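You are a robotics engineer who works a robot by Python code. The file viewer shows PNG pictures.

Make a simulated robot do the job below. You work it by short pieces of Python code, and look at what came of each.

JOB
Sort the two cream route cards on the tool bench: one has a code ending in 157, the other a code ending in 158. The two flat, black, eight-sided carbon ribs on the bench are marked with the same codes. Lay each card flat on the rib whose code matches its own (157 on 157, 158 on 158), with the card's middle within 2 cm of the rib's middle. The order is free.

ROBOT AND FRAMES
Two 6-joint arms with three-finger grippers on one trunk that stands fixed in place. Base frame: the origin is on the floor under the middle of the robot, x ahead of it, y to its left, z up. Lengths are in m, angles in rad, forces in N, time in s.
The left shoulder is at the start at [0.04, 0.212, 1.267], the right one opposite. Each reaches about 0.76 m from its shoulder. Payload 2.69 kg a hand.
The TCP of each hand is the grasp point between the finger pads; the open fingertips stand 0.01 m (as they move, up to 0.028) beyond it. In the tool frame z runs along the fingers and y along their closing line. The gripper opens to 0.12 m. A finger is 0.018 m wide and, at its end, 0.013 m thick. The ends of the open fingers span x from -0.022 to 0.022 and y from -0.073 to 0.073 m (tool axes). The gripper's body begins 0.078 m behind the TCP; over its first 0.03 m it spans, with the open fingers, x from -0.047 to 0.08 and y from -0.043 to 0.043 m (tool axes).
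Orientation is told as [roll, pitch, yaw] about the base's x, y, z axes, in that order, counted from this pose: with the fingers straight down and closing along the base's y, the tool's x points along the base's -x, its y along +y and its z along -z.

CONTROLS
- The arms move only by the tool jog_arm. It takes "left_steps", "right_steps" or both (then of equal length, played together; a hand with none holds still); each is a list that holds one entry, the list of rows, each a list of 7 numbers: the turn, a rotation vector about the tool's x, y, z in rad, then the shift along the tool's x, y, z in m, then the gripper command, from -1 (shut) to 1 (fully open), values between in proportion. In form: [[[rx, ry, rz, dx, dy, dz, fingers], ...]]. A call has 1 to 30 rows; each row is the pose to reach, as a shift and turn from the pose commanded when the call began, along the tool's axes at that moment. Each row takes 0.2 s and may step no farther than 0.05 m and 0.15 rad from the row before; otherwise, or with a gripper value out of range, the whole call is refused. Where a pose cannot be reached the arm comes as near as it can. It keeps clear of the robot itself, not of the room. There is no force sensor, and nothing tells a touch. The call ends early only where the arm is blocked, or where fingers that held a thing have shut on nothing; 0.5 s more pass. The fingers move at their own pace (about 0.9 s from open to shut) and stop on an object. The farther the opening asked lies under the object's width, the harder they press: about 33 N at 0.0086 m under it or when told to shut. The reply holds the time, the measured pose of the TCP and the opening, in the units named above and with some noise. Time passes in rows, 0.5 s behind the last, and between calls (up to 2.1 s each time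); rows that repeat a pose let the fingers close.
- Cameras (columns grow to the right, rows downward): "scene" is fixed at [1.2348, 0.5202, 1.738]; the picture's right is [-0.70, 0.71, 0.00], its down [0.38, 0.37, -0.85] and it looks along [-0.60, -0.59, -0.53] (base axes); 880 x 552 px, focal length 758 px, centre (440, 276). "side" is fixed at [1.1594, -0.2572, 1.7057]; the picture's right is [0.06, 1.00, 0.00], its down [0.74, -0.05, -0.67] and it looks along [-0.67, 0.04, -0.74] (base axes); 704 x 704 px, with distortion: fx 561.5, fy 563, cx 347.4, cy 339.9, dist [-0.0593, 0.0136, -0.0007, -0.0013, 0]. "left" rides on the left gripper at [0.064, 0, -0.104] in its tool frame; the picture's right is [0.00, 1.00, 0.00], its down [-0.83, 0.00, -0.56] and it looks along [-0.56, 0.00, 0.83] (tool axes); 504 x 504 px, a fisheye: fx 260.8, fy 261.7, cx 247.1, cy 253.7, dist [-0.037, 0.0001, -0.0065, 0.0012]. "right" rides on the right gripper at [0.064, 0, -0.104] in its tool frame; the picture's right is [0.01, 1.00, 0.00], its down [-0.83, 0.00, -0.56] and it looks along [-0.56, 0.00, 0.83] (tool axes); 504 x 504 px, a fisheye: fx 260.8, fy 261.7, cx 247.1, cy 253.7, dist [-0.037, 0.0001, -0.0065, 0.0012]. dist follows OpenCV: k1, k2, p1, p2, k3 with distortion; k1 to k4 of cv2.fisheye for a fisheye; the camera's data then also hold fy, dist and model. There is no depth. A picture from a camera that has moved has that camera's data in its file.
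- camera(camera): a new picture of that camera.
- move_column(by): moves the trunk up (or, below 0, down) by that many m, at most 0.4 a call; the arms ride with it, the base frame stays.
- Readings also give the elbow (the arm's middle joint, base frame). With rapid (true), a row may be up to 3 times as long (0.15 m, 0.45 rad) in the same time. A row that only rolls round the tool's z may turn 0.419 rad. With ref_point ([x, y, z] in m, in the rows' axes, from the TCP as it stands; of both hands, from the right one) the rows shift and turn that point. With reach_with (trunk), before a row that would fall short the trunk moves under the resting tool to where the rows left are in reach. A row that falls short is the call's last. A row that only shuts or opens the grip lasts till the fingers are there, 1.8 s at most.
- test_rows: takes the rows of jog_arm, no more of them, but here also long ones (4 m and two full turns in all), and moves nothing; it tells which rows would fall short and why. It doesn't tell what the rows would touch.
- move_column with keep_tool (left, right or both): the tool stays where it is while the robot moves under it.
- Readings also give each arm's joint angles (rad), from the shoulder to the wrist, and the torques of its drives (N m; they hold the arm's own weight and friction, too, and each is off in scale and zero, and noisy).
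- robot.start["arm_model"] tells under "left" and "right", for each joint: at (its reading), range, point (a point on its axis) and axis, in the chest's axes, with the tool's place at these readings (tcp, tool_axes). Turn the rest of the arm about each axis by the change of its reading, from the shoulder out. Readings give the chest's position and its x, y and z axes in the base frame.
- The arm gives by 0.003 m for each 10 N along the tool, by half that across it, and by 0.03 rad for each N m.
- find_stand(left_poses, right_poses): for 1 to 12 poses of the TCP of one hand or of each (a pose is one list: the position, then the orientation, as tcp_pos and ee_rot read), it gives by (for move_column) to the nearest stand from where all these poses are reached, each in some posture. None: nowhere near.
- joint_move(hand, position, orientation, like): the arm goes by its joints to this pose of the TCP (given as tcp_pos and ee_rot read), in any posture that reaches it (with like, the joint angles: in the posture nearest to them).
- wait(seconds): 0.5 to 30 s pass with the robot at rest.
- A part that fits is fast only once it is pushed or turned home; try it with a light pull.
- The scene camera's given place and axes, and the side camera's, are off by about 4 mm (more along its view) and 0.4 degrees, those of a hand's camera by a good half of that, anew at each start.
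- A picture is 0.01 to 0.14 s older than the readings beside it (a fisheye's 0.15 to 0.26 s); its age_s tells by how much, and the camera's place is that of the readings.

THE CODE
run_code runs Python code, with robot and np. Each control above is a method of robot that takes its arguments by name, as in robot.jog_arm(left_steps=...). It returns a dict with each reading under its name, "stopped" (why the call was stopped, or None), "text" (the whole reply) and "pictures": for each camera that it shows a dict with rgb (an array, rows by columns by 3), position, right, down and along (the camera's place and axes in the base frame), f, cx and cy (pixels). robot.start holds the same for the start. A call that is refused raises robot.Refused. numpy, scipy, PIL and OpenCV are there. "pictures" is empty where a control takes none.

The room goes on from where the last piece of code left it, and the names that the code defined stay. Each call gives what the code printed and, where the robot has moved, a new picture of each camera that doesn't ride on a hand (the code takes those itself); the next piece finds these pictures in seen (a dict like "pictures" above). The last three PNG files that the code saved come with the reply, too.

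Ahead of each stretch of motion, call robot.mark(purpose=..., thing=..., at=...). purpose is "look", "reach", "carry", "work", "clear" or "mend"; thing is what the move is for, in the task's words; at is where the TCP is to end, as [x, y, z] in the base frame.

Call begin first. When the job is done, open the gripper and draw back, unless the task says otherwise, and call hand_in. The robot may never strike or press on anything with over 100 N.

Request:
begin()

```text
The code runs in /workdir/runs/start0.
t: 0.0
left_tcp_pos: [0.553, 0.212, 1.048]
left_ee_rot: [-0.001, 0.002, 0.0]
left_width: 0.1199
left_joint angles: [1.218, 0.0, 0.0, 0.791, 0.0, -2.011, 0.0]
left_joint torques: [17.59, -0.38, 0.37, 4.6, -0.1, 0.02, -0.04]
left_elbow: [0.3241, 0.2131, 1.193]
right_tcp_pos: [0.2682, -0.327, 1.1853]
right_ee_rot: [0.0, 0.0, 0.001]
right_width: 0.1199
right_joint angles: [0.058, 2.398, 0.0, 2.224, 2.311, -1.157, 0.466]
right_joint torques: [5.0, 6.51, 0.89, -3.59, 0.09, -0.03, -0.14]
right_elbow: [0.0565, -0.4076, 1.4829]
trunk travel left (down, up): [-0.394, 0.103]
chest position: [-0.0002, 0.0011, 1.2679]
chest axes: [[1.0, 0.0004, -0.0002], [-0.0004, 1.0, 0.0001], [0.0002, -0.0001, 1.0]]
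at 0 s; pictures: scene, side
```

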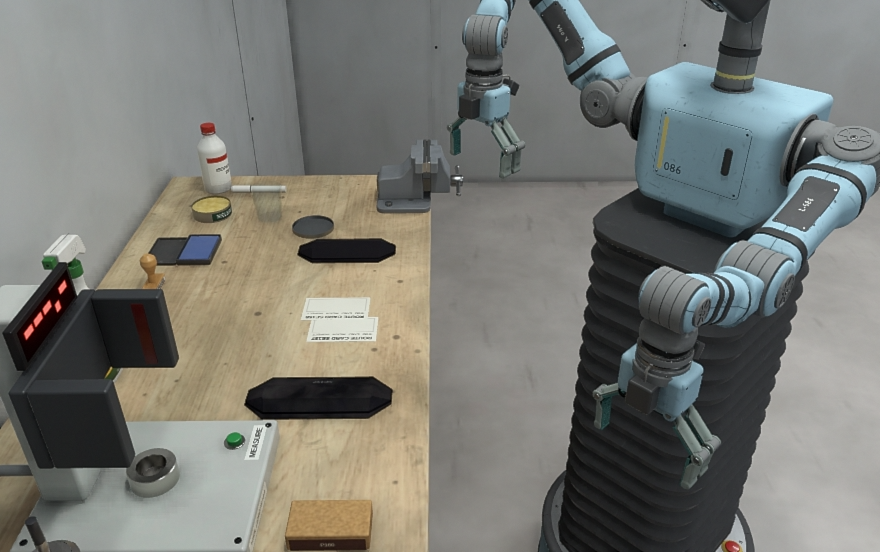

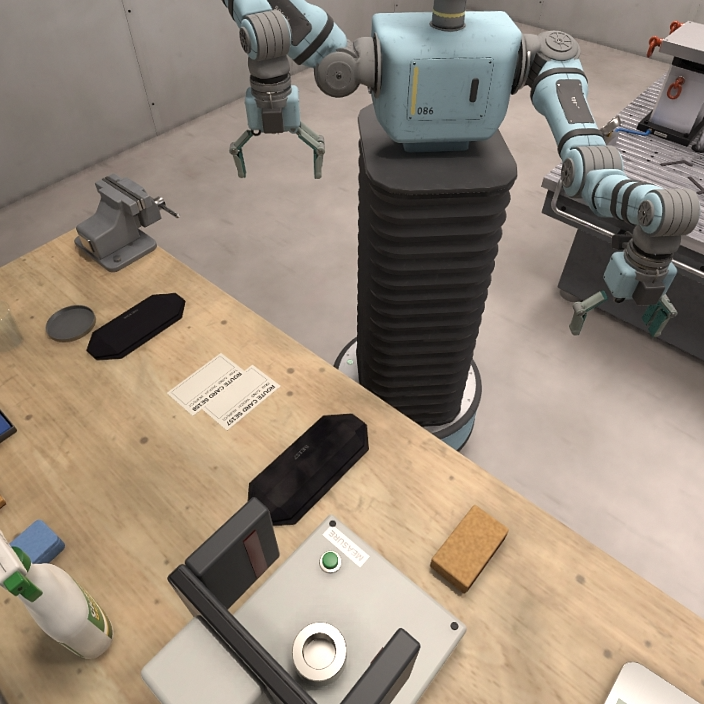

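```python
from PIL import Image
import cv2
print(robot.start.keys())
print(robot.start['arm_model'])
P=robot.start['pictures']
for k,v in P.items():
    print(k,{a:b for a,b in v.items() if a!='rgb'})
def crop(p,box,s,name):
    im=Image.fromarray(p['rgb']).crop(box); im=im.resize((im.width*s,im.height*s),Image.BICUBIC); im.save(name)
crop(P['side'],(150,335,300,445),7,'a.png')
crop(P['scene'],(280,280,400,360),8,'b.png')
crop(P['side'],(70,270,390,540),3,'c.png')
```

```text
dict_keys(['stopped', 'text', 't', 'left_tcp_pos', 'left_ee_rot', 'left_width', 'left_joint angles', 'left_joint torques', 'left_elbow', 'right_tcp_pos', 'right_ee_rot', 'right_width', 'right_joint angles', 'right_joint torques', 'right_elbow', 'trunk travel left (down, up)', 'chest position', 'chest axes', 'pictures', 'arm_model'])
{'left': {'at': [1.21859, 0.0, 0.0, 0.79063, -0.00017, -2.0101, -0.00017], 'range': [[-1.15192, 2.96706], [-0.40143, 2.56563], [0.0, 0.0], [0.03491, 2.51327], [-2.86234, 2.86234], [-2.00713, 2.00713], [-3.00197, 3.00197]], 'point': [[0.0398, 0.1475, 0.0001], [0.0398, 0.2122, 0.0001], [0.1223, 0.2122, -0.0302], [0.3245, 0.2122, -0.075], [0.4055, 0.2122, -0.0676], [0.5525, 0.2122, 0.0014], [0.5525, 0.2122, -0.0536]], 'axis': [[0.0, -1.0, 0.0001], [0.3448, 0.0001, 0.9387], [0.0, 0.0, 0.0], [0.0, -1.0, 0.0001], [-0.9054, 0.0, -0.4247], [0.0, -1.0, 0.0], [0.0006, 0.0, 1.0]], 'slides': [False, False, False, False, False, False, False], 'tcp': [0.5524, 0.2122, -0.219], 'tool_axes': [[-1.0, 0.0002, 0.0006], [0.0002, 1.0, 0.0], [-0.0006, 0.0, -1.0]]}, 'right': {'at': [0.0569, 2.39756, 0.0, 2.22372, 2.31134, -1.15803, 0.4653], 'range': [[-1.15192, 2.96706], [-0.40143, 2.56563], [0.0, 0.0], [0.03491, 2.51327], [-2.86234, 2.86234], [-2.00713, 2.00713], [-3.00197, 3.00197]], 'point':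 [[0.0398, -0.1473, 0.0001], [0.0398, -0.2119, 0.0001], [0.0361, -0.2715, 0.0647], [0.0551, -0.4104, 0.217], [0.1336, -0.3939, 0.2035], [0.2666, -0.3271, 0.1384], [0.2666, -0.3271, 0.0834]], 'axis': [[0.0, -1.0, 0.0001], [-0.9984, 0.0, -0.057], [0.0, 0.0, 0.0], [-0.0386, 0.7358, 0.6761], [0.8185, 0.4114, -0.401], [0.4491, -0.8935, 0.0001], [0.0002, 0.0, -1.0]], 'slides': [False, False, False, False, False, False, False], 'tcp': [0.2666, -0.3271, -0.082], 'tool_axes': [[-1.0, -0.0004, -0.0002], [-0.0004, 1.0, 0.0], [0.0002, 0.0, -1.0]]}}
scene {'position': array([1.2348, 0.5202, 1.738 ]), 'right': array([-0.7012,  0.7129,  0.    ]), 'down': array([ 0.3799,  0.3737, -0.8462]), 'along': array([-0.6033, -0.5934, -0.5329]), 'f': 758.3, 'cx': 440.0, 'cy': 276.0, 'age_s': 0.03}
right {'position': array([ 0.2034, -0.3278,  1.2888]), 'right': array([-4.9e-03,  1.0e+00,  4.0e-04]), 'down': array([0.8317, 0.0038, 0.5552]), 'along': array([ 0.5552,  0.0031, -0.8317]), 'f': 260.8, 'cx': 247.1, 'cy': 253.7, 'fy': 261.7, 'dist': array([-0.037 ,  0.0001, -0.0065,  0.0012]), 'model': 'fisheye', 'age_s': 0.203}
left {'position': array([0.4909, 0.2133, 1.1524]), 'right': array([0.0057, 1.    , 0.    ]), 'down': array([ 0.8327, -0.0048,  0.5537]), 'along': array([ 0.5537, -0.0032, -0.8327]), 'f': 260.8, 'cx': 247.1, 'cy': 253.7, 'fy': 261.7, 'dist': array([-0.037 ,  0.0001, -0.0065,  0.0012]), 'model': 'fisheye', 'age_s': 0.184}
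side {'position': array([ 1.1594, -0.2572,  1.7057]), 'right': array([0.0613, 0.9981, 0.    ]), 'down': array([ 0.7368, -0.0452, -0.6746]), 'along': array([-0.6733,  0.0413, -0.7382]), 'f': 561.5, 'cx': 347.4, 'cy': 339.9, 'fy': 563.0, 'dist': array([-0.0593,  0.0136, -0.0007, -0.0013,  0.    ]), 'model': 'radial', 'age_s': 0.04}
at 0 s; pictures: a.png, b.png, c.png
```

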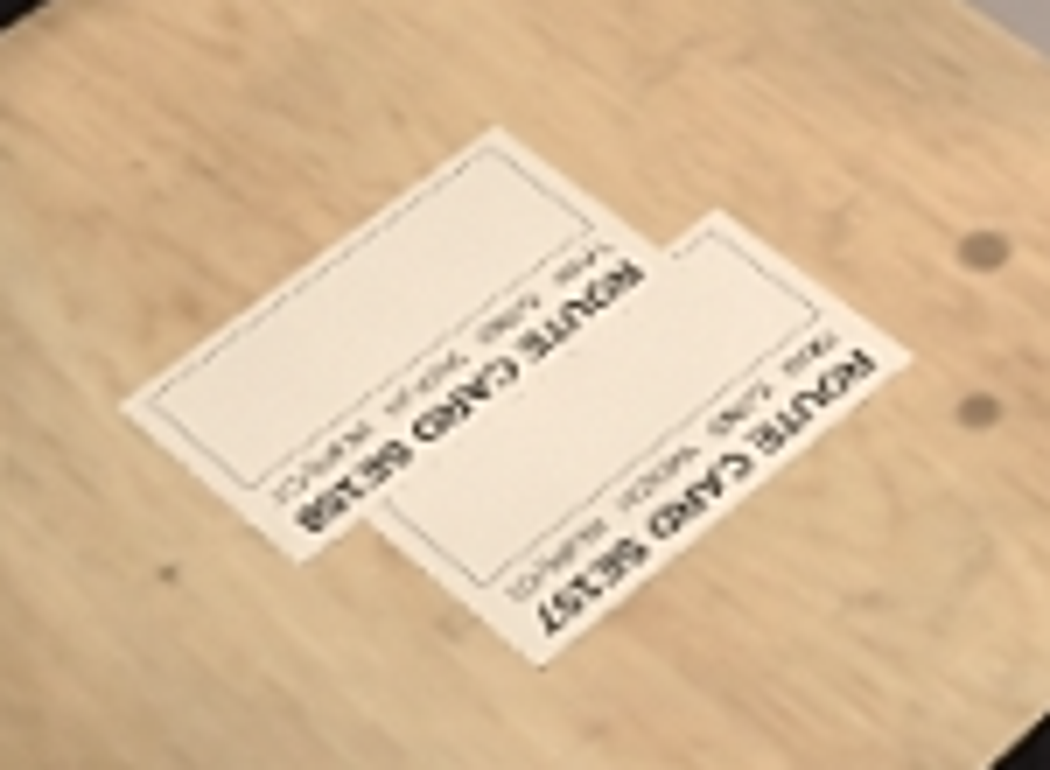

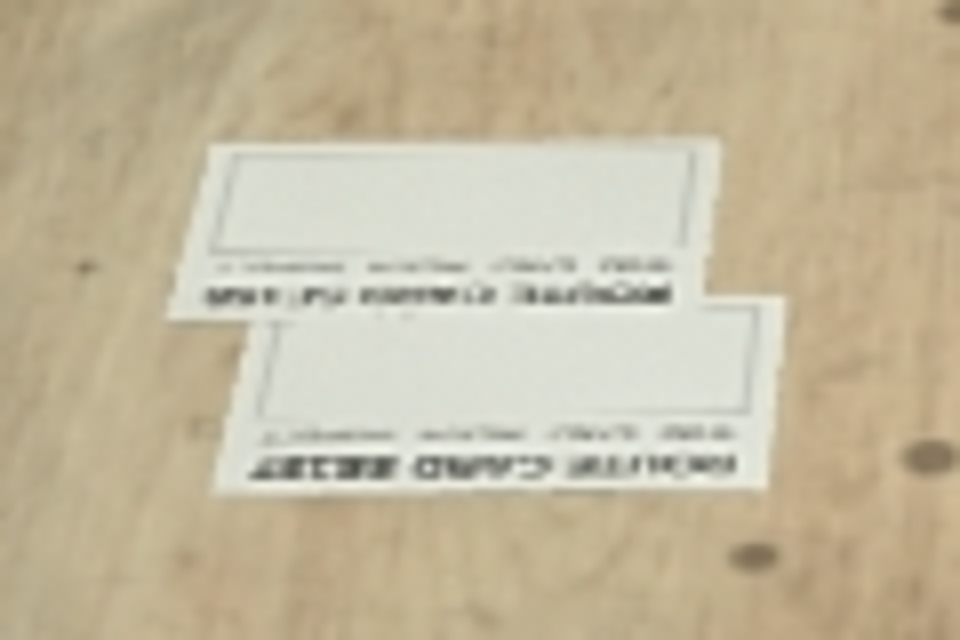

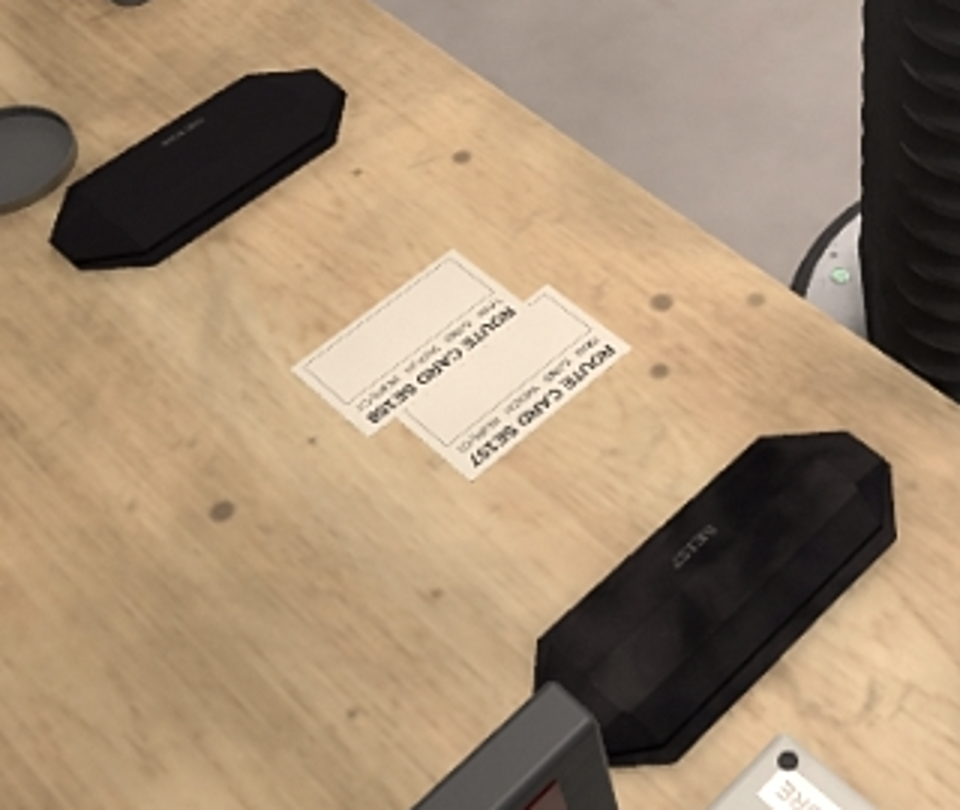

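```python
def ray(p,uv):
    uv=np.array(uv,float).reshape(-1,1,2)
    K=np.array([[p['f'],0,p['cx']],[0,p.get('fy',p['f']),p['cy']],[0,0,1.]])
    m=p.get('model')
    if m=='fisheye': n=cv2.fisheye.undistortPoints(uv,K,np.array(p['dist'],float))
    elif m=='radial': n=cv2.undistortPoints(uv,K,np.array(p['dist'],float))
    else: n=cv2.undistortPoints(uv,K,None)
    n=n.reshape(-1,2)
    d=n[:,:1]*p['right']+n[:,1:]*p['down']+p['along']
    d/=np.linalg.norm(d,axis=1,keepdims=True)
    return d.squeeze()
def proj(p,X):
    X=np.array(X,float).reshape(-1,3)-p['position']
    c=np.stack([X@p['right'],X@p['down'],X@p['along']],1)
    K=np.array([[p['f'],0,p['cx']],[0,p.get('fy',p['f']),p['cy']],[0,0,1.]])
    m=p.get('model')
    if m=='fisheye': u,_=cv2.fisheye.projectPoints(c.reshape(-1,1,3),np.zeros(3),np.zeros(3),K,np.array(p['dist'],float))
    else: u,_=cv2.projectPoints(c,np.zeros(3),np.zeros(3),K,np.array(p['dist'],float) if m=='radial' else None)
    return u.reshape(-1,2).squeeze()
def onz(p,uv,z):
    d=np.atleast_2d(ray(p,uv)); t=(z-p['position'][2])/d[:,2]
    return (p['position']+d*t[:,None]).squeeze()
def tri(obs):
    A=np.zeros((3,3));b=np.zeros(3)
    for p,uv in obs:
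        d=ray(p,uv);M=np.eye(3)-np.outer(d,d);A+=M;b+=M@p['position']
    X=np.linalg.solve(A,b)
    return X,[np.round(proj(p,X)-uv,1) for p,uv in obs]
np.set_printoptions(precision=4,suppress=True,linewidth=150)
sd=lambda x,y:((x+.5)/7-.5+150,(y+.5)/7-.5+335)
sc=lambda x,y:((x+.5)/8-.5+280,(y+.5)/8-.5+280)
pairs={'158a':(sd(497,124),sc(722,141)),'158b':(sd(118,407),sc(210,144)),'158c':(sd(300,567),sc(165,321)),
'157a':(sd(718,207),sc(789,296)),'157d':(sd(915,357),sc(768,490)),'157c':(sd(540,668),sc(213,494)),'knot1':(sd(983,251),sc(930,457)),'knot2':(sd(979,411),sc(754,556)),'knot3':(sd(167,573),sc(85,267))}
for k,(a,b) in pairs.items(): print(k,*tri([(P['side'],a),(P['scene'],b)]))
Image.fromarray(np.hstack([P['left']['rgb'],P['right']['rgb']])).save('a.png')
crop(P['scene'],(230,220,450,430),5,'b.png')
```

```text
158a [ 0.4416 -0.4557  0.9007] [array([-0. , -0.3]), array([-0.1,  0.2])]
158b [ 0.5319 -0.5449  0.9006] [array([ 0. , -0.6]), array([-0.3,  0.4])]
158c [ 0.585  -0.4917  0.9007] [array([ 0. , -0.5]), array([-0.3,  0.3])]
157a [ 0.4744 -0.3938  0.9007] [array([-0. , -0.4]), array([-0.2,  0.3])]
157d [ 0.5282 -0.3402  0.9004] [array([-0. , -0.4]), array([-0.2,  0.3])]
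157c [ 0.6177 -0.4297  0.9   ] [array([-0. , -0.5]), array([-0.3,  0.3])]
knot1 [ 0.494  -0.3229  0.9007] [array([-0. , -0.3]), array([-0.2,  0.3])]
knot2 [ 0.547  -0.3235  0.901 ] [array([-0. , -0.3]), array([-0.2,  0.3])]
knot3 [ 0.584  -0.5251  0.8994] [array([ 0. , -0.5]), array([-0.3,  0.3])]
at 0 s; pictures: a.png, b.png
```

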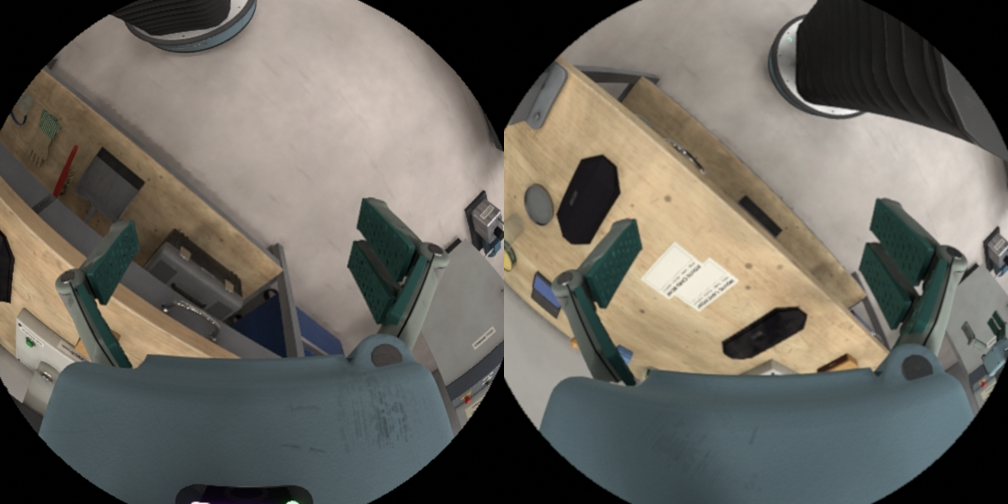

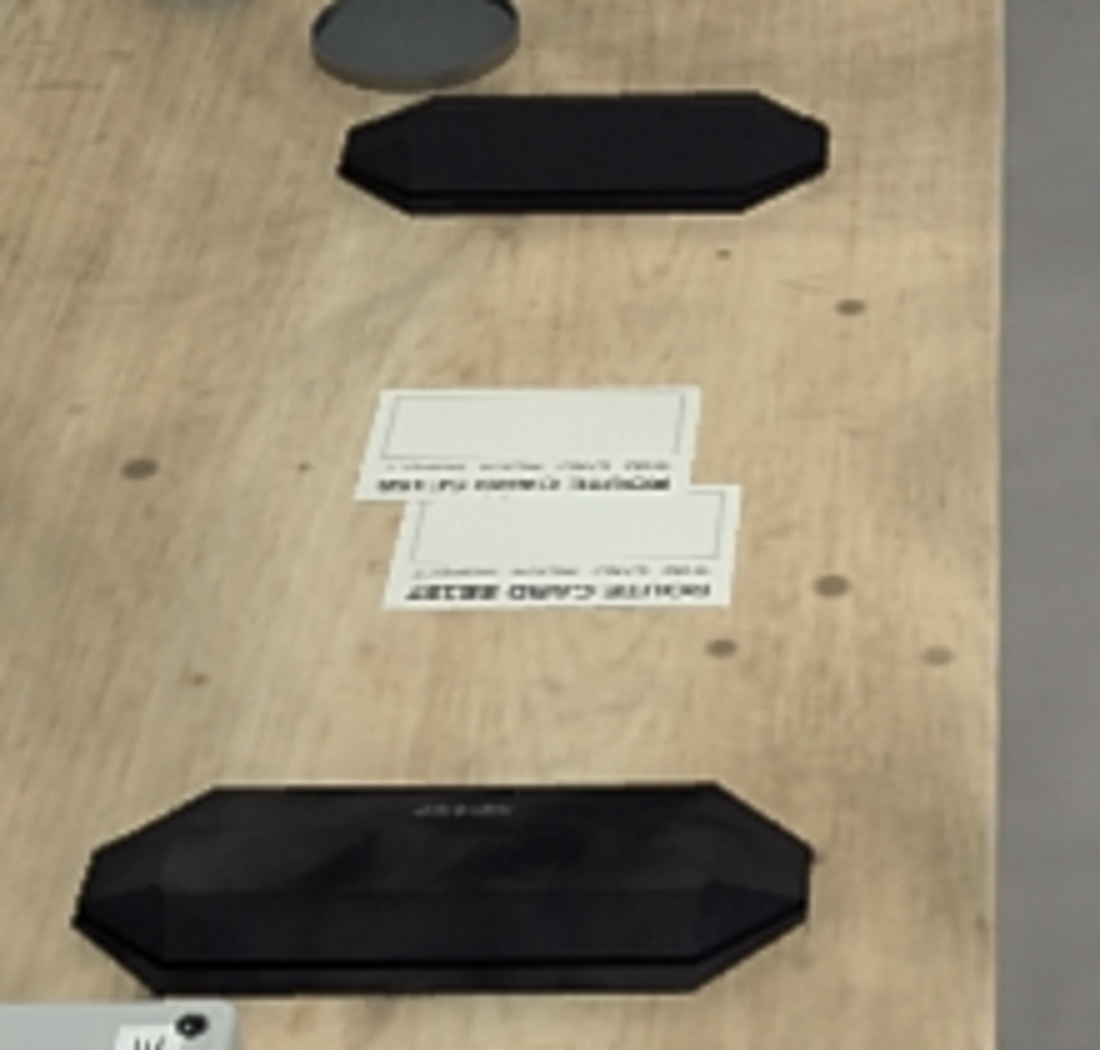

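```python
e=onz(P['scene'],[(430.3,230),(429,420),(428.5,540)],0.9); print(e)
e2=onz(P['side'],[(194,270),(390,404)],0.9); print(e2)
U=np.array([1,1,0])/2**.5; V=np.array([1,-1,0])/2**.5; Z=np.array([0,0,1.])
def B(u,v,z): return u*U+v*V+z*Z
def uv(X): X=np.array(X); return np.stack([X@U,X@V,X@Z],-1)
print(uv(e),uv(e2))
def top(p,u0,u1,v0,v1,z,res=0.0007,grid=True,gamma=1):
    # robot's view: up = +v, right = -u
    us=np.arange(u1,u0,-res); vs=np.arange(v1,v0,-res)
    uu,vv=np.meshgrid(us,vs)
    X=uu[...,None]*U+vv[...,None]*V+z*Z
    px=proj(p,X.reshape(-1,3)).reshape(*uu.shape,2).astype(np.float32)
    im=cv2.remap(p['rgb'],px[...,0],px[...,1],cv2.INTER_CUBIC)
    im=(255*(im/255.)**gamma).astype(np.uint8)
    if grid:
        for u in np.arange(np.ceil(u0/.05)*.05,u1,.05):
            x=int(round((u1-u)/res)); cv2.putText(im,'%.2f'%u,(x-15,12),0,.4,(0,0,255),1)
            for v in np.arange(np.ceil(v0/.05)*.05,v1,.05):
                y=int(round((v1-v)/res)); cv2.drawMarker(im,(x,y),(255,0,0),0,7,1); cv2.putText(im,'%.2f'%v,(0,y+4),0,.4,(0,0,255),1)
    return im
Image.fromarray(top(P['side'],-.45,.5,.45,.95,.9,.0008,gamma=.7)).save('a.png')
Image.fromarray(top(P['scene'],-.45,.5,.45,.95,.9,.0008,gamma=.7)).save('b.png')
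Image.fromarray(top(P['right'],-.45,.5,.45,.95,.9,.0008,gamma=.7)).save('c.png')
```

```text
[[ 0.1605 -0.5677  0.9   ]
 [ 0.6053 -0.1235  0.9   ]
 [ 0.7686  0.0401  0.9   ]]
[[ 0.1962 -0.5366  0.9   ]
 [ 0.5815 -0.1465  0.9   ]]
[[-0.288   0.5149  0.9   ]
 [ 0.3407  0.5154  0.9   ]
 [ 0.5718  0.5151  0.9   ]] [[-0.2407  0.5182  0.9   ]
 [ 0.3076  0.5148  0.9   ]]
at 0 s; pictures: a.png, b.png, c.png
```

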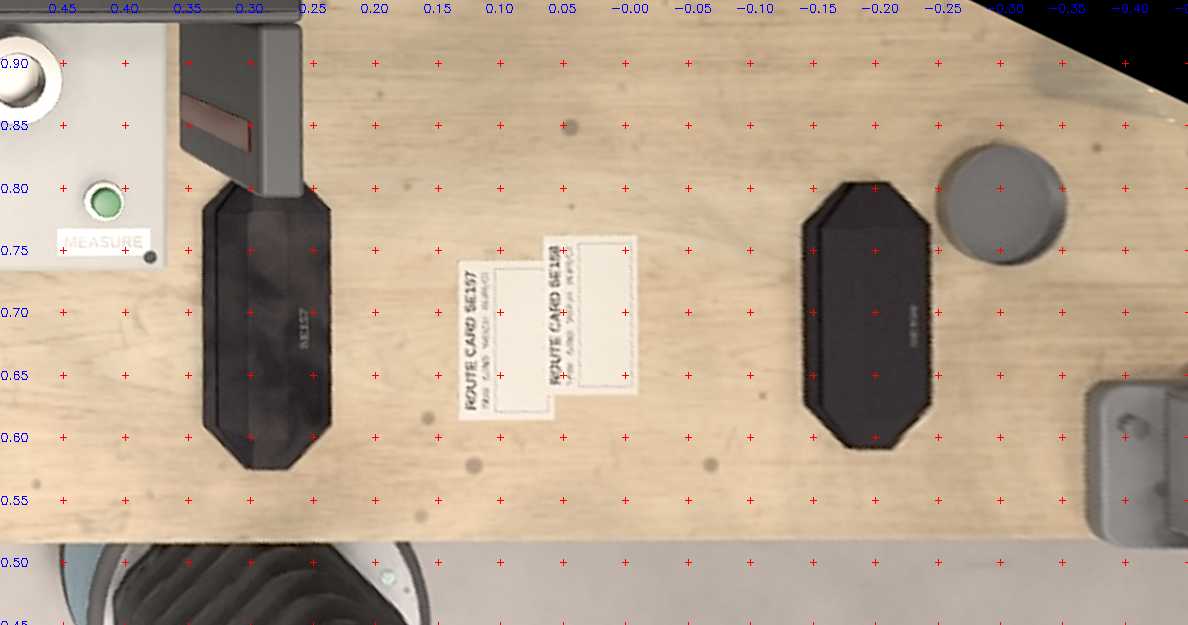

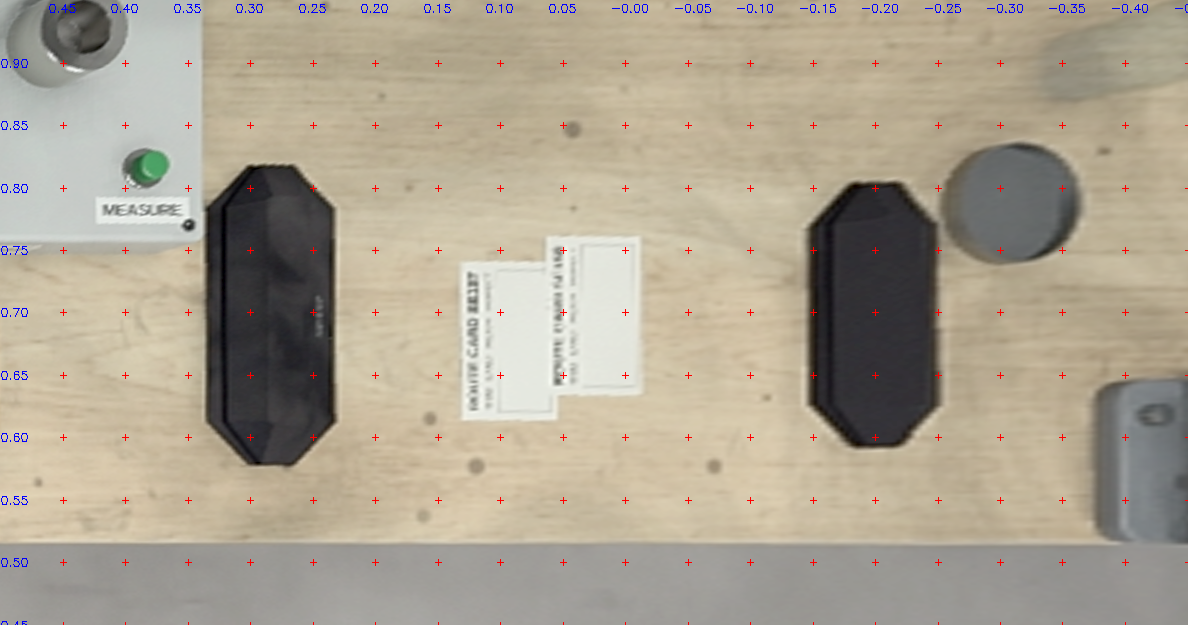

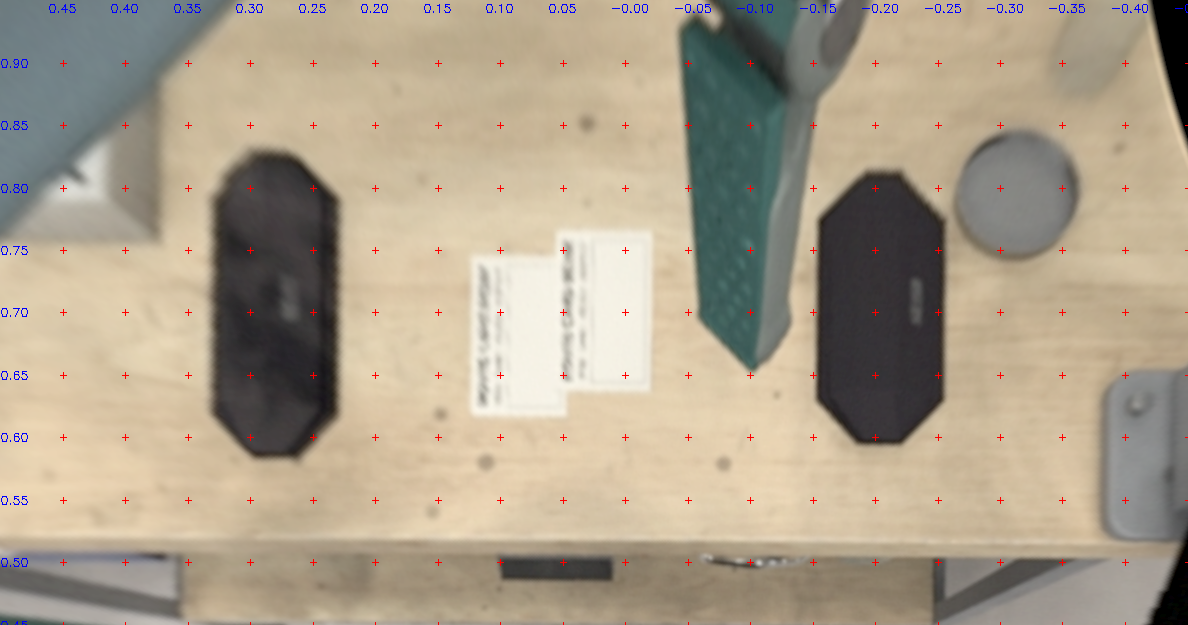

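```python
from scipy.spatial.transform import Rotation as Rot, Slerp
from scipy.optimize import least_squares
AM=robot.start['arm_model']['right']
q_at=np.array(AM['at']);rng_=np.array(AM['range']);pts=np.array(AM['point']);axs=np.array(AM['axis'])
def fk(q,cz=1.2679,full=False):
    R=np.eye(3);t=np.zeros(3);J=[]
    for i in range(7):
        J.append(R@pts[i]+t+[0,0,cz])
        if i==2: continue
        Ri=Rot.from_rotvec(axs[i]/np.linalg.norm(axs[i])*(q[i]-q_at[i])).as_matrix()
        t=t+R@(pts[i]-Ri@pts[i]);R=R@Ri
    p=R@np.array(AM['tcp'])+t+[0,0,cz];Rt=R@np.array(AM['tool_axes']).T
    return (p,Rt,np.array(J)) if full else (p,Rt)
idx=[0,1,3,4,5,6]
def ik(p,R,q0,cz=1.2679):
    def f(x):
        q=np.zeros(7);q[idx]=x;a,b=fk(q,cz)
        return np.r_[a-p,0.3*Rot.from_matrix(b@R.T).as_rotvec()]
    x0=np.clip(np.array(q0)[idx],rng_[idx,0]+1e-4,rng_[idx,1]-1e-4)
    s=least_squares(f,x0,bounds=(rng_[idx,0],rng_[idx,1]))
    q=np.zeros(7);q[idx]=s.x;return q,np.linalg.norm(s.fun)
def allik(p,R,cz=1.2679,n=25):
    S=[];r=np.random.default_rng(0)
    for i in range(n):
        q,e=ik(p,R,r.uniform(rng_[:,0],rng_[:,1]),cz)
        if e<1e-3 and not any(np.abs(q-s).max()<.05 for s in S): S.append(q)
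    return S
R0=np.diag([-1.,1,-1])
def Rrpy(r): return Rot.from_euler('xyz',r).as_matrix()@R0
def rpy(R): return Rot.from_matrix(R@R0.T).as_euler('xyz')
def Rp(th,psi=0):
    # th: degrees the fingers point below horizontal; psi: heading from +v toward +u (deg)
    th=np.radians(th);psi=np.radians(psi);h=V*np.cos(psi)+U*np.sin(psi)
    z=h*np.cos(th)-Z*np.sin(th);y=-h*np.sin(th)-Z*np.cos(th)
    return np.stack([np.cross(y,z),y,z],1)
poses={'drag158a':(B(.027,.70,.928),Rp(90)),'drag158b':(B(.027,.54,.928),Rp(90)),
'pinch158_0':(B(.027,.465,.90),Rp(0)),'pinch158_15':(B(.027,.465,.91),Rp(15)),'pinch157_0':(B(.095,.465,.90),Rp(0)),
'place158':(B(-.19,.625,.945),Rp(40)),'place157':(B(.285,.625,.945),Rp(40)),'drag157a':(B(.095,.68,.928),Rp(90))}
for k,(p,R) in poses.items():
    print(k,p,rpy(R))
    for q in allik(p,R): print('   ',q.round(2),'elbow',fk(q,full=True)[2][3].round(3),'wrist',fk(q,full=True)[2][5].round(3))
def cropg(p,box,s,name,g=.5):
    a=(255*(p['rgb']/255.)**g).astype(np.uint8);im=Image.fromarray(a).crop(box); im.resize((im.width*s,im.height*s),Image.BICUBIC).save(name)
cropg(P['side'],(80,280,200,370),8,'a.png');cropg(P['side'],(240,405,380,535),8,'b.png');cropg(P['scene'],(560,330,740,500),6,'c.png',.8)
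```

```text
drag158a [ 0.5141 -0.4759  0.928 ] [-0.      0.      0.7854]
drag158b [ 0.4009 -0.3627  0.928 ] [-0.      0.      0.7854]
pinch158_0 [ 0.3479 -0.3097  0.9   ] [-1.5708  0.      0.7854]
    [-0.35 -0.19  0.    1.66 -2.02 -0.8   0.37] elbow [-0.032 -0.155  0.988] wrist [ 0.192 -0.154  0.9  ]
    [-0.35 -0.19  0.    1.66  1.12  0.8  -2.77] elbow [-0.032 -0.155  0.988] wrist [ 0.192 -0.154  0.9  ]
pinch158_15 [ 0.3479 -0.3097  0.91  ] [-1.309   0.      0.7854]
    [-0.38 -0.24  0.    1.97  1.75  0.74  2.84] elbow [-0.041 -0.144  0.993] wrist [ 0.197 -0.159  0.967]
    [-0.38 -0.24  0.    1.97 -1.39 -0.74 -0.31] elbow [-0.041 -0.144  0.993] wrist [ 0.197 -0.159  0.967]
pinch157_0 [ 0.396  -0.2616  0.9   ] [-1.5708  0.      0.7854]
    [-0.18 -0.31  0.    1.48 -2.14 -0.85  0.36] elbow [ 0.017 -0.121  0.989] wrist [ 0.24  -0.106  0.9  ]
    [-0.18 -0.31  0.    1.48  1.    0.85 -2.78] elbow [ 0.017 -0.121  0.989] wrist [ 0.24  -0.106  0.9  ]
place158 [ 0.3076 -0.5763  0.945 ] [-0.8727  0.      0.7854]
place157 [ 0.6435 -0.2404  0.945 ] [-0.8727  0.      0.7854]
    [ 0.94 -0.18  0.    0.6   2.26  1.08  2.72] elbow [ 0.289 -0.159  1.12 ] wrist [ 0.524 -0.121  1.087]
    [ 0.94 -0.18  0.    0.6  -0.88 -1.08 -0.42] elbow [ 0.289 -0.159  1.12 ] wrist [ 0.524 -0.121  1.087]
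drag157a [ 0.548  -0.4137  0.928 ] [-0.      0.      0.7854]
at 0 s; pictures: a.png, b.png, c.png
```

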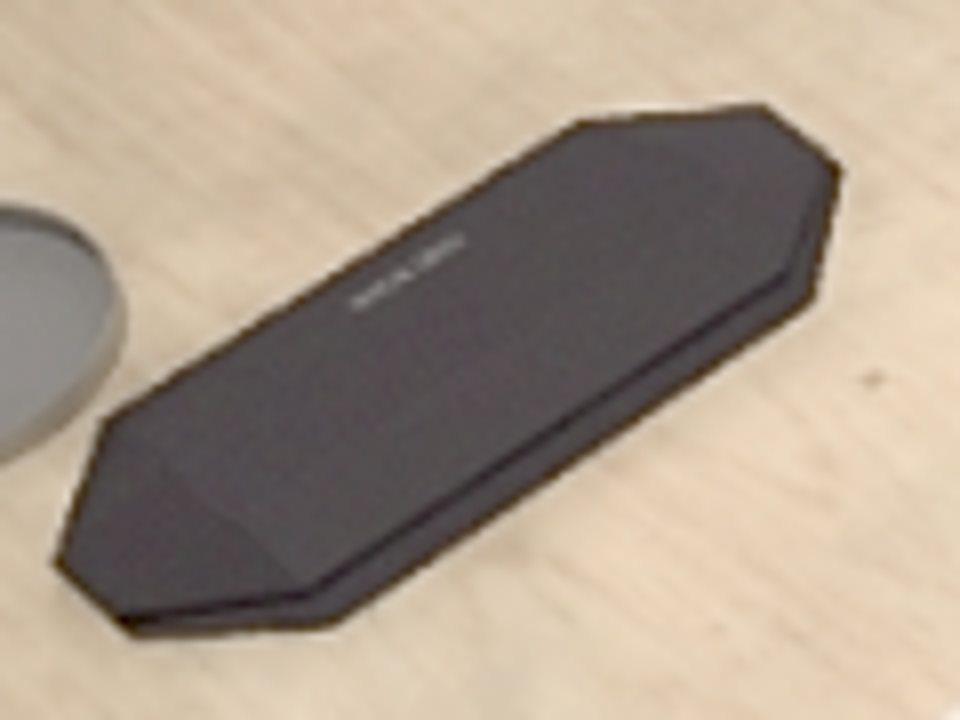

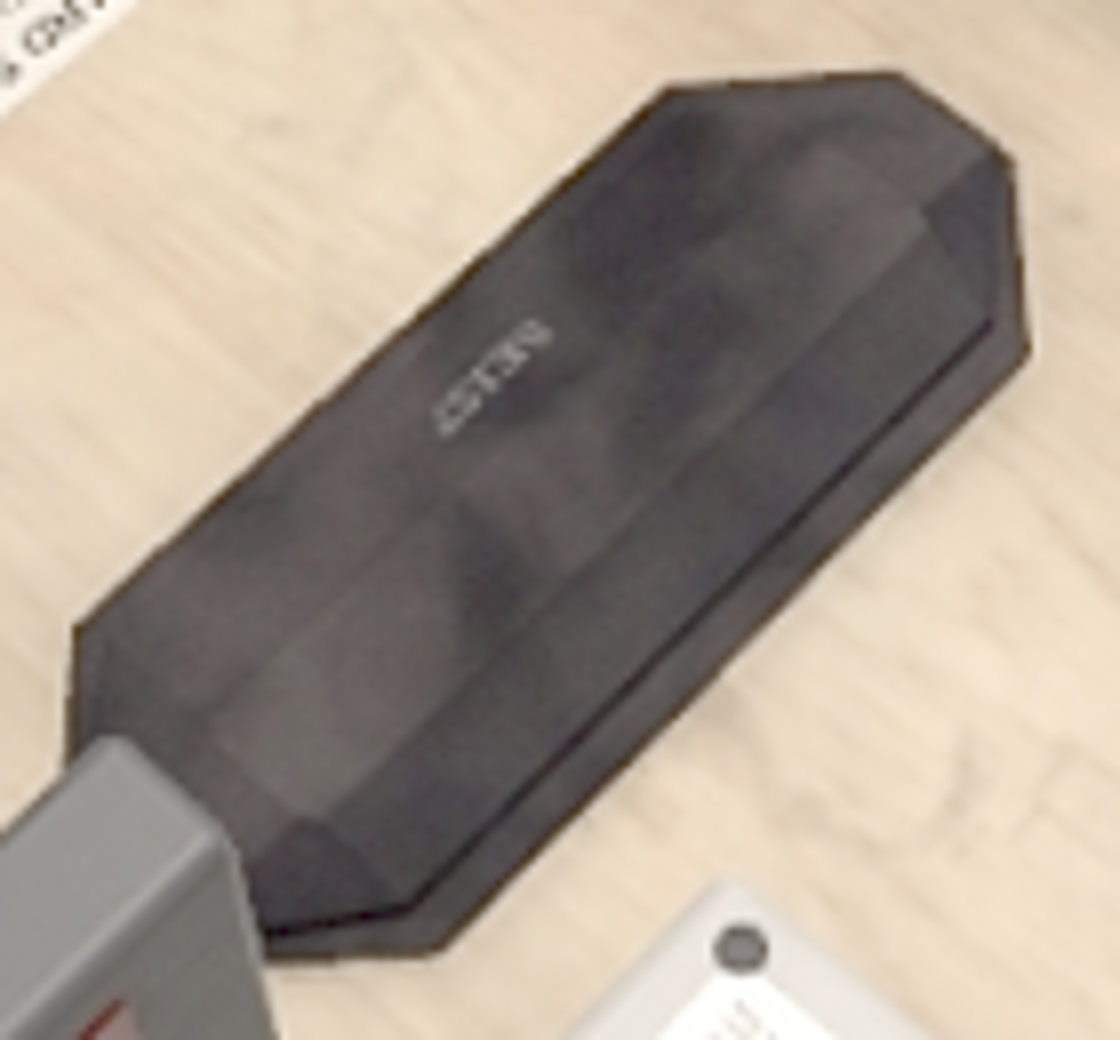

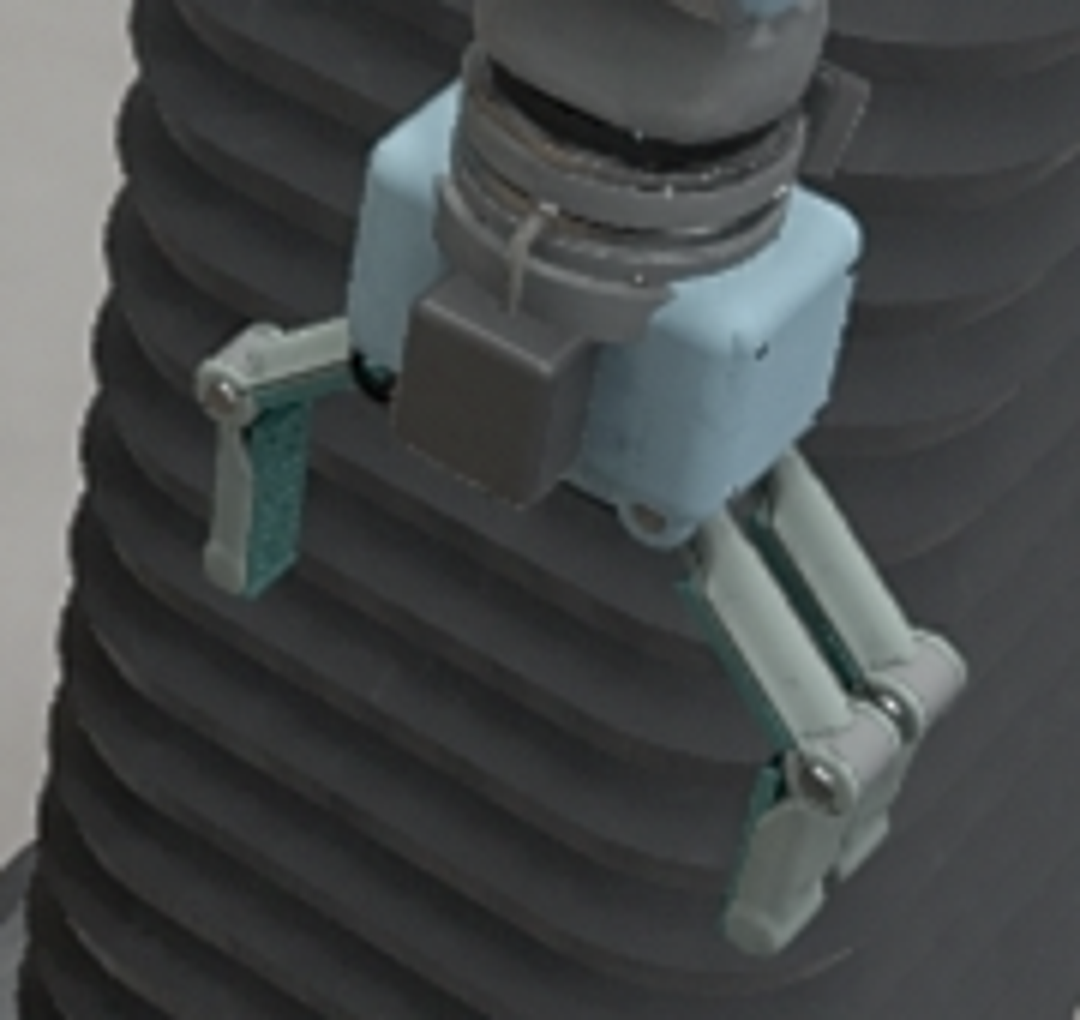

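```python
def pose6(p,R): return [float(x) for x in np.r_[p,rpy(R)]]
TIP=0.028
def attip(t,R): return t-R[:,2]*TIP
for u in (.095,.027,-.04,-.10):
  for psi in (0,15,30,45):
    R=Rp(8,psi);p=attip(B(u,.47,.9),R)
    r=robot.find_stand(right_poses=[pose6(p,R)])
    print(u,psi,r['text'][:150].replace('\n',' '))
```

```text
0.095 0 by: None
0.095 15 by: None
0.095 30 by: 0.0
0.095 45 by: 0.0
0.027 0 by: None
0.027 15 by: 0.0
0.027 30 by: 0.0
0.027 45 by: 0.0
-0.04 0 by: 0.0
-0.04 15 by: 0.0
-0.04 30 by: 0.0
-0.04 45 by: 0.0
-0.1 0 by: 0.0
-0.1 15 by: 0.0
-0.1 30 by: 0.0
-0.1 45 by: 0.0
at 0 s; pictures: scene, side
```

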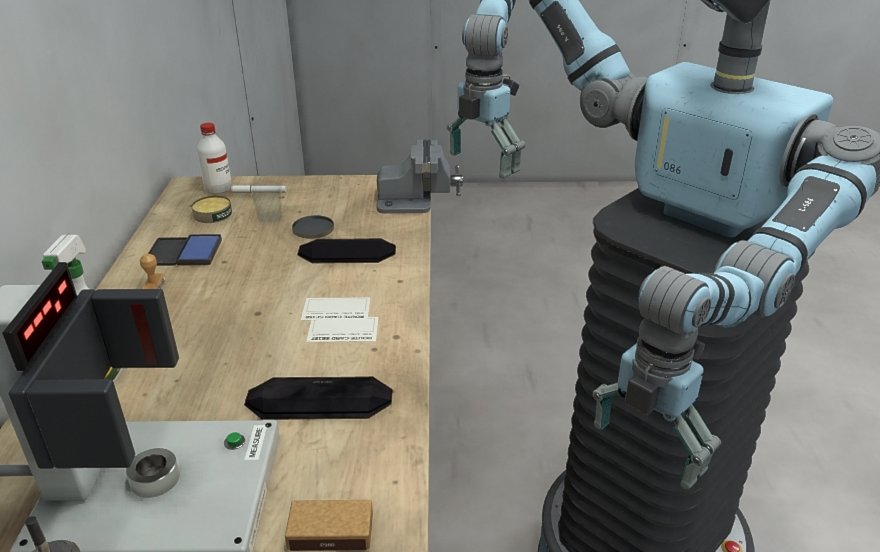

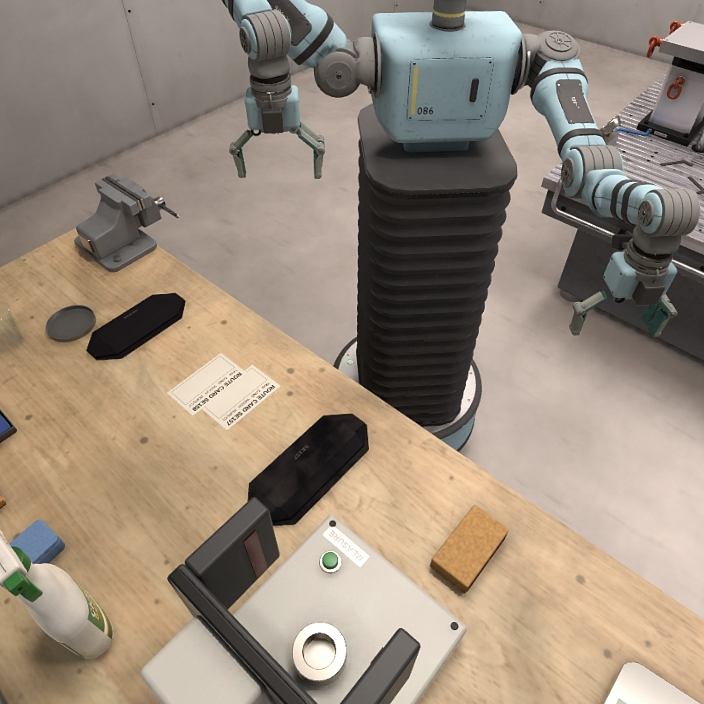

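```python
def Rz(a): return Rot.from_euler('z',a,degrees=True).as_matrix()
def Rx(a): return Rot.from_euler('x',a,degrees=True).as_matrix()
def Ry(a): return Rot.from_euler('y',a,degrees=True).as_matrix()
for dz in (0,.04,.08):
  print('dz',dz)
  for k,(t,R) in {'d158':(B(.02,.69,.9),Rp(70,0)),'d158s':(B(.02,.69,.9),Rp(72,0)@Rz(90)),'d158s80':(B(.02,.69,.9),Rp(80,0)@Rz(90)),'d157s':(B(.095,.67,.9),Rp(72,0)@Rz(90)),'dend':(B(-.06,.535,.9),Rp(72,0)@Rz(90)),'dend80':(B(-.06,.535,.9),Rp(80,0)@Rz(90)),
    'pinch':(B(-.06,.47,.9),Rp(5)),'lift':(B(-.06,.5,.98),Rp(15)),'p158':(B(-.19,.65,.94),Rp(40)),'p158hi':(B(-.19,.65,.99),Rp(25)),'p157':(B(.288,.65,.94),Rp(40))}.items():
    q,e=ik(attip(t,R),R,[.4,.4,0,1.5,0,-1.3,0],1.2679+dz);print('  ',k,q.round(2),round(e,4),'toolx',uv(R[:,0]).round(2),'elbow',uv(fk(q,1.2679+dz,True)[2][3]).round(2))
crop(P['right'],(40,200,170,320),7,'a.png');crop(P['right'],(340,185,470,335),7,'b.png');crop(P['side'],(220,115,340,190),9,'c.png')
```

```text
dz 0
   d158 [ 0.64  0.52  0.    1.21  0.24 -1.6  -1.01] 0.0 toolx [-1. -0.  0.] elbow [-0.1   0.4   1.08]
   d158s [ 0.68  0.53  0.    1.16  0.25 -1.61  0.54] 0.0 toolx [-0.   -0.95 -0.31] elbow [-0.1   0.41  1.09]
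   d158s80 [ 0.84  0.52  0.    0.88  0.27 -1.63  0.45] 0.0 toolx [-0.   -0.98 -0.17] elbow [-0.08  0.43  1.12]
   d157s [ 0.78  0.33  0.    1.07  0.06 -1.61  0.59] 0.0 toolx [-0.   -0.95 -0.31] elbow [-0.04  0.4   1.09]
   dend [-0.05  0.91  0.    2.1   0.66 -1.73  1.15] 0.0 toolx [-0.   -0.95 -0.31] elbow [-0.27  0.36  1.09]
   dend80 [ 0.05  0.91  0.    1.97  0.81 -1.78  1.07] 0.0 toolx [-0.   -0.98 -0.17] elbow [-0.26  0.37  1.09]
   pinch [-0.62 -0.05  0.    1.91 -1.77 -0.78  0.31] 0.0 toolx [-1. -0.  0.] elbow [-0.22  0.06  1.01]
   lift [-0.58  0.11  0.    2.41 -0.97 -1.01 -0.51] 0.0 toolx [-1.  0.  0.] elbow [-0.24  0.1   1.01]
   p158 [-0.84  1.57  0.    1.95  0.03 -1.01  0.53] 0.0323 toolx [-1.  0.  0.] elbow [-0.32  0.4   1.25]
   p158hi [-0.95  1.57  0.    2.07 -0.3  -1.31  0.74] 0.0341 toolx [-1. -0.  0.] elbow [-0.32  0.4   1.25]
   p157 [ 0.97 -0.18  0.    0.6  -0.87 -1.1  -0.45] 0.0 toolx [-1.  0.  0.] elbow [0.09 0.32 1.13]
dz 0.04
   d158 [ 0.61  0.49  0.    1.11  0.22 -1.47 -1.01] 0.0 toolx [-1. -0.  0.] elbow [-0.1   0.4   1.11]
   d158s [ 0.65  0.5   0.    1.05  0.23 -1.48  0.54] 0.0 toolx [-0.   -0.95 -0.31] elbow [-0.09  0.4   1.12]
   d158s80 [ 0.84  0.49  0.    0.74  0.25 -1.48  0.43] 0.0 toolx [-0.   -0.98 -0.17] elbow [-0.07  0.42  1.16]
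   d157s [ 0.76  0.31  0.    0.95  0.05 -1.47  0.6 ] 0.0 toolx [-0.   -0.95 -0.31] elbow [-0.04  0.39  1.12]
   dend [-0.08  0.8   0.    2.01  0.54 -1.65  1.06] 0.0 toolx [-0.   -0.95 -0.31] elbow [-0.26  0.33  1.1 ]
   dend80 [ 0.01  0.82  0.    1.89  0.7  -1.71  1.  ] 0.0 toolx [-0.   -0.98 -0.17] elbow [-0.25  0.35  1.11]
   pinch [-0.56 -0.04  0.    1.71 -1.9  -0.82  0.5 ] 0.0 toolx [-1. -0.  0.] elbow [-0.21  0.08  1.04]
   lift [-0.59  0.09  0.    2.25 -1.08 -0.91 -0.34] 0.0 toolx [-1.  0.  0.] elbow [-0.24  0.1   1.05]
   p158 [-0.94  1.57  0.    1.89 -0.08 -0.9   0.66] 0.0056 toolx [-1.  0.  0.] elbow [-0.32  0.4   1.29]
   p158hi [-1.04  1.57  0.    2.   -0.37 -1.22  0.84] 0.008 toolx [-1. -0.  0.] elbow [-0.32  0.4   1.28]
   p157 [ 1.07 -0.17  0.    0.21 -0.98 -0.92 -0.18] 0.0037 toolx [-1.  0.  0.] elbow [0.1  0.33 1.19]
dz 0.08
   d158 [ 0.61  0.46  0.    0.96  0.2  -1.31 -1.03] 0.0 toolx [-1. -0.  0.] elbow [-0.09  0.39  1.15]
   d158s [ 0.65  0.46  0.    0.89  0.21 -1.32  0.52] 0.0 toolx [-0.   -0.95 -0.31] elbow [-0.09  0.4   1.16]
   d158s80 [ 0.89  0.46  0.    0.47  0.22 -1.26  0.39] 0.0 toolx [-0.   -0.98 -0.17] elbow [-0.06  0.43  1.21]
   d157s [ 0.77  0.29  0.    0.77  0.04 -1.3   0.6 ] 0.0 toolx [-0.   -0.95 -0.31] elbow [-0.03  0.39  1.17]
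   dend [-0.1   0.69  0.    1.9   0.44 -1.55  0.98] 0.0 toolx [-0.   -0.95 -0.31] elbow [-0.25  0.31  1.12]
   dend80 [-0.01  0.72  0.    1.79  0.6  -1.62  0.91] 0.0 toolx [-0.   -0.98 -0.17] elbow [-0.24  0.33  1.13]
   pinch [-0.48 -0.04  0.    1.47 -2.02 -0.88  0.69] 0.0 toolx [-1. -0.  0.] elbow [-0.19  0.09  1.08]
   lift [-0.57  0.07  0.    2.08 -1.21 -0.83 -0.16] 0.0 toolx [-1.  0.  0.] elbow [-0.23  0.1   1.09]
   p158 [-0.62  1.14  0.    1.77 -0.05 -0.82  0.11] 0.0 toolx [-1.  0.  0.] elbow [-0.34  0.33  1.23]
   p158hi [-0.73  1.14  0.    1.89 -0.47 -0.98  0.42] 0.0 toolx [-1. -0.  0.] elbow [-0.35  0.32  1.24]
   p157 [ 1.   -0.16  0.    0.21 -1.03 -0.85 -0.12] 0.0184 toolx [-1.  0.  0.] elbow [0.09 0.33 1.22]
at 0 s; pictures: a.png, b.png, c.png
```

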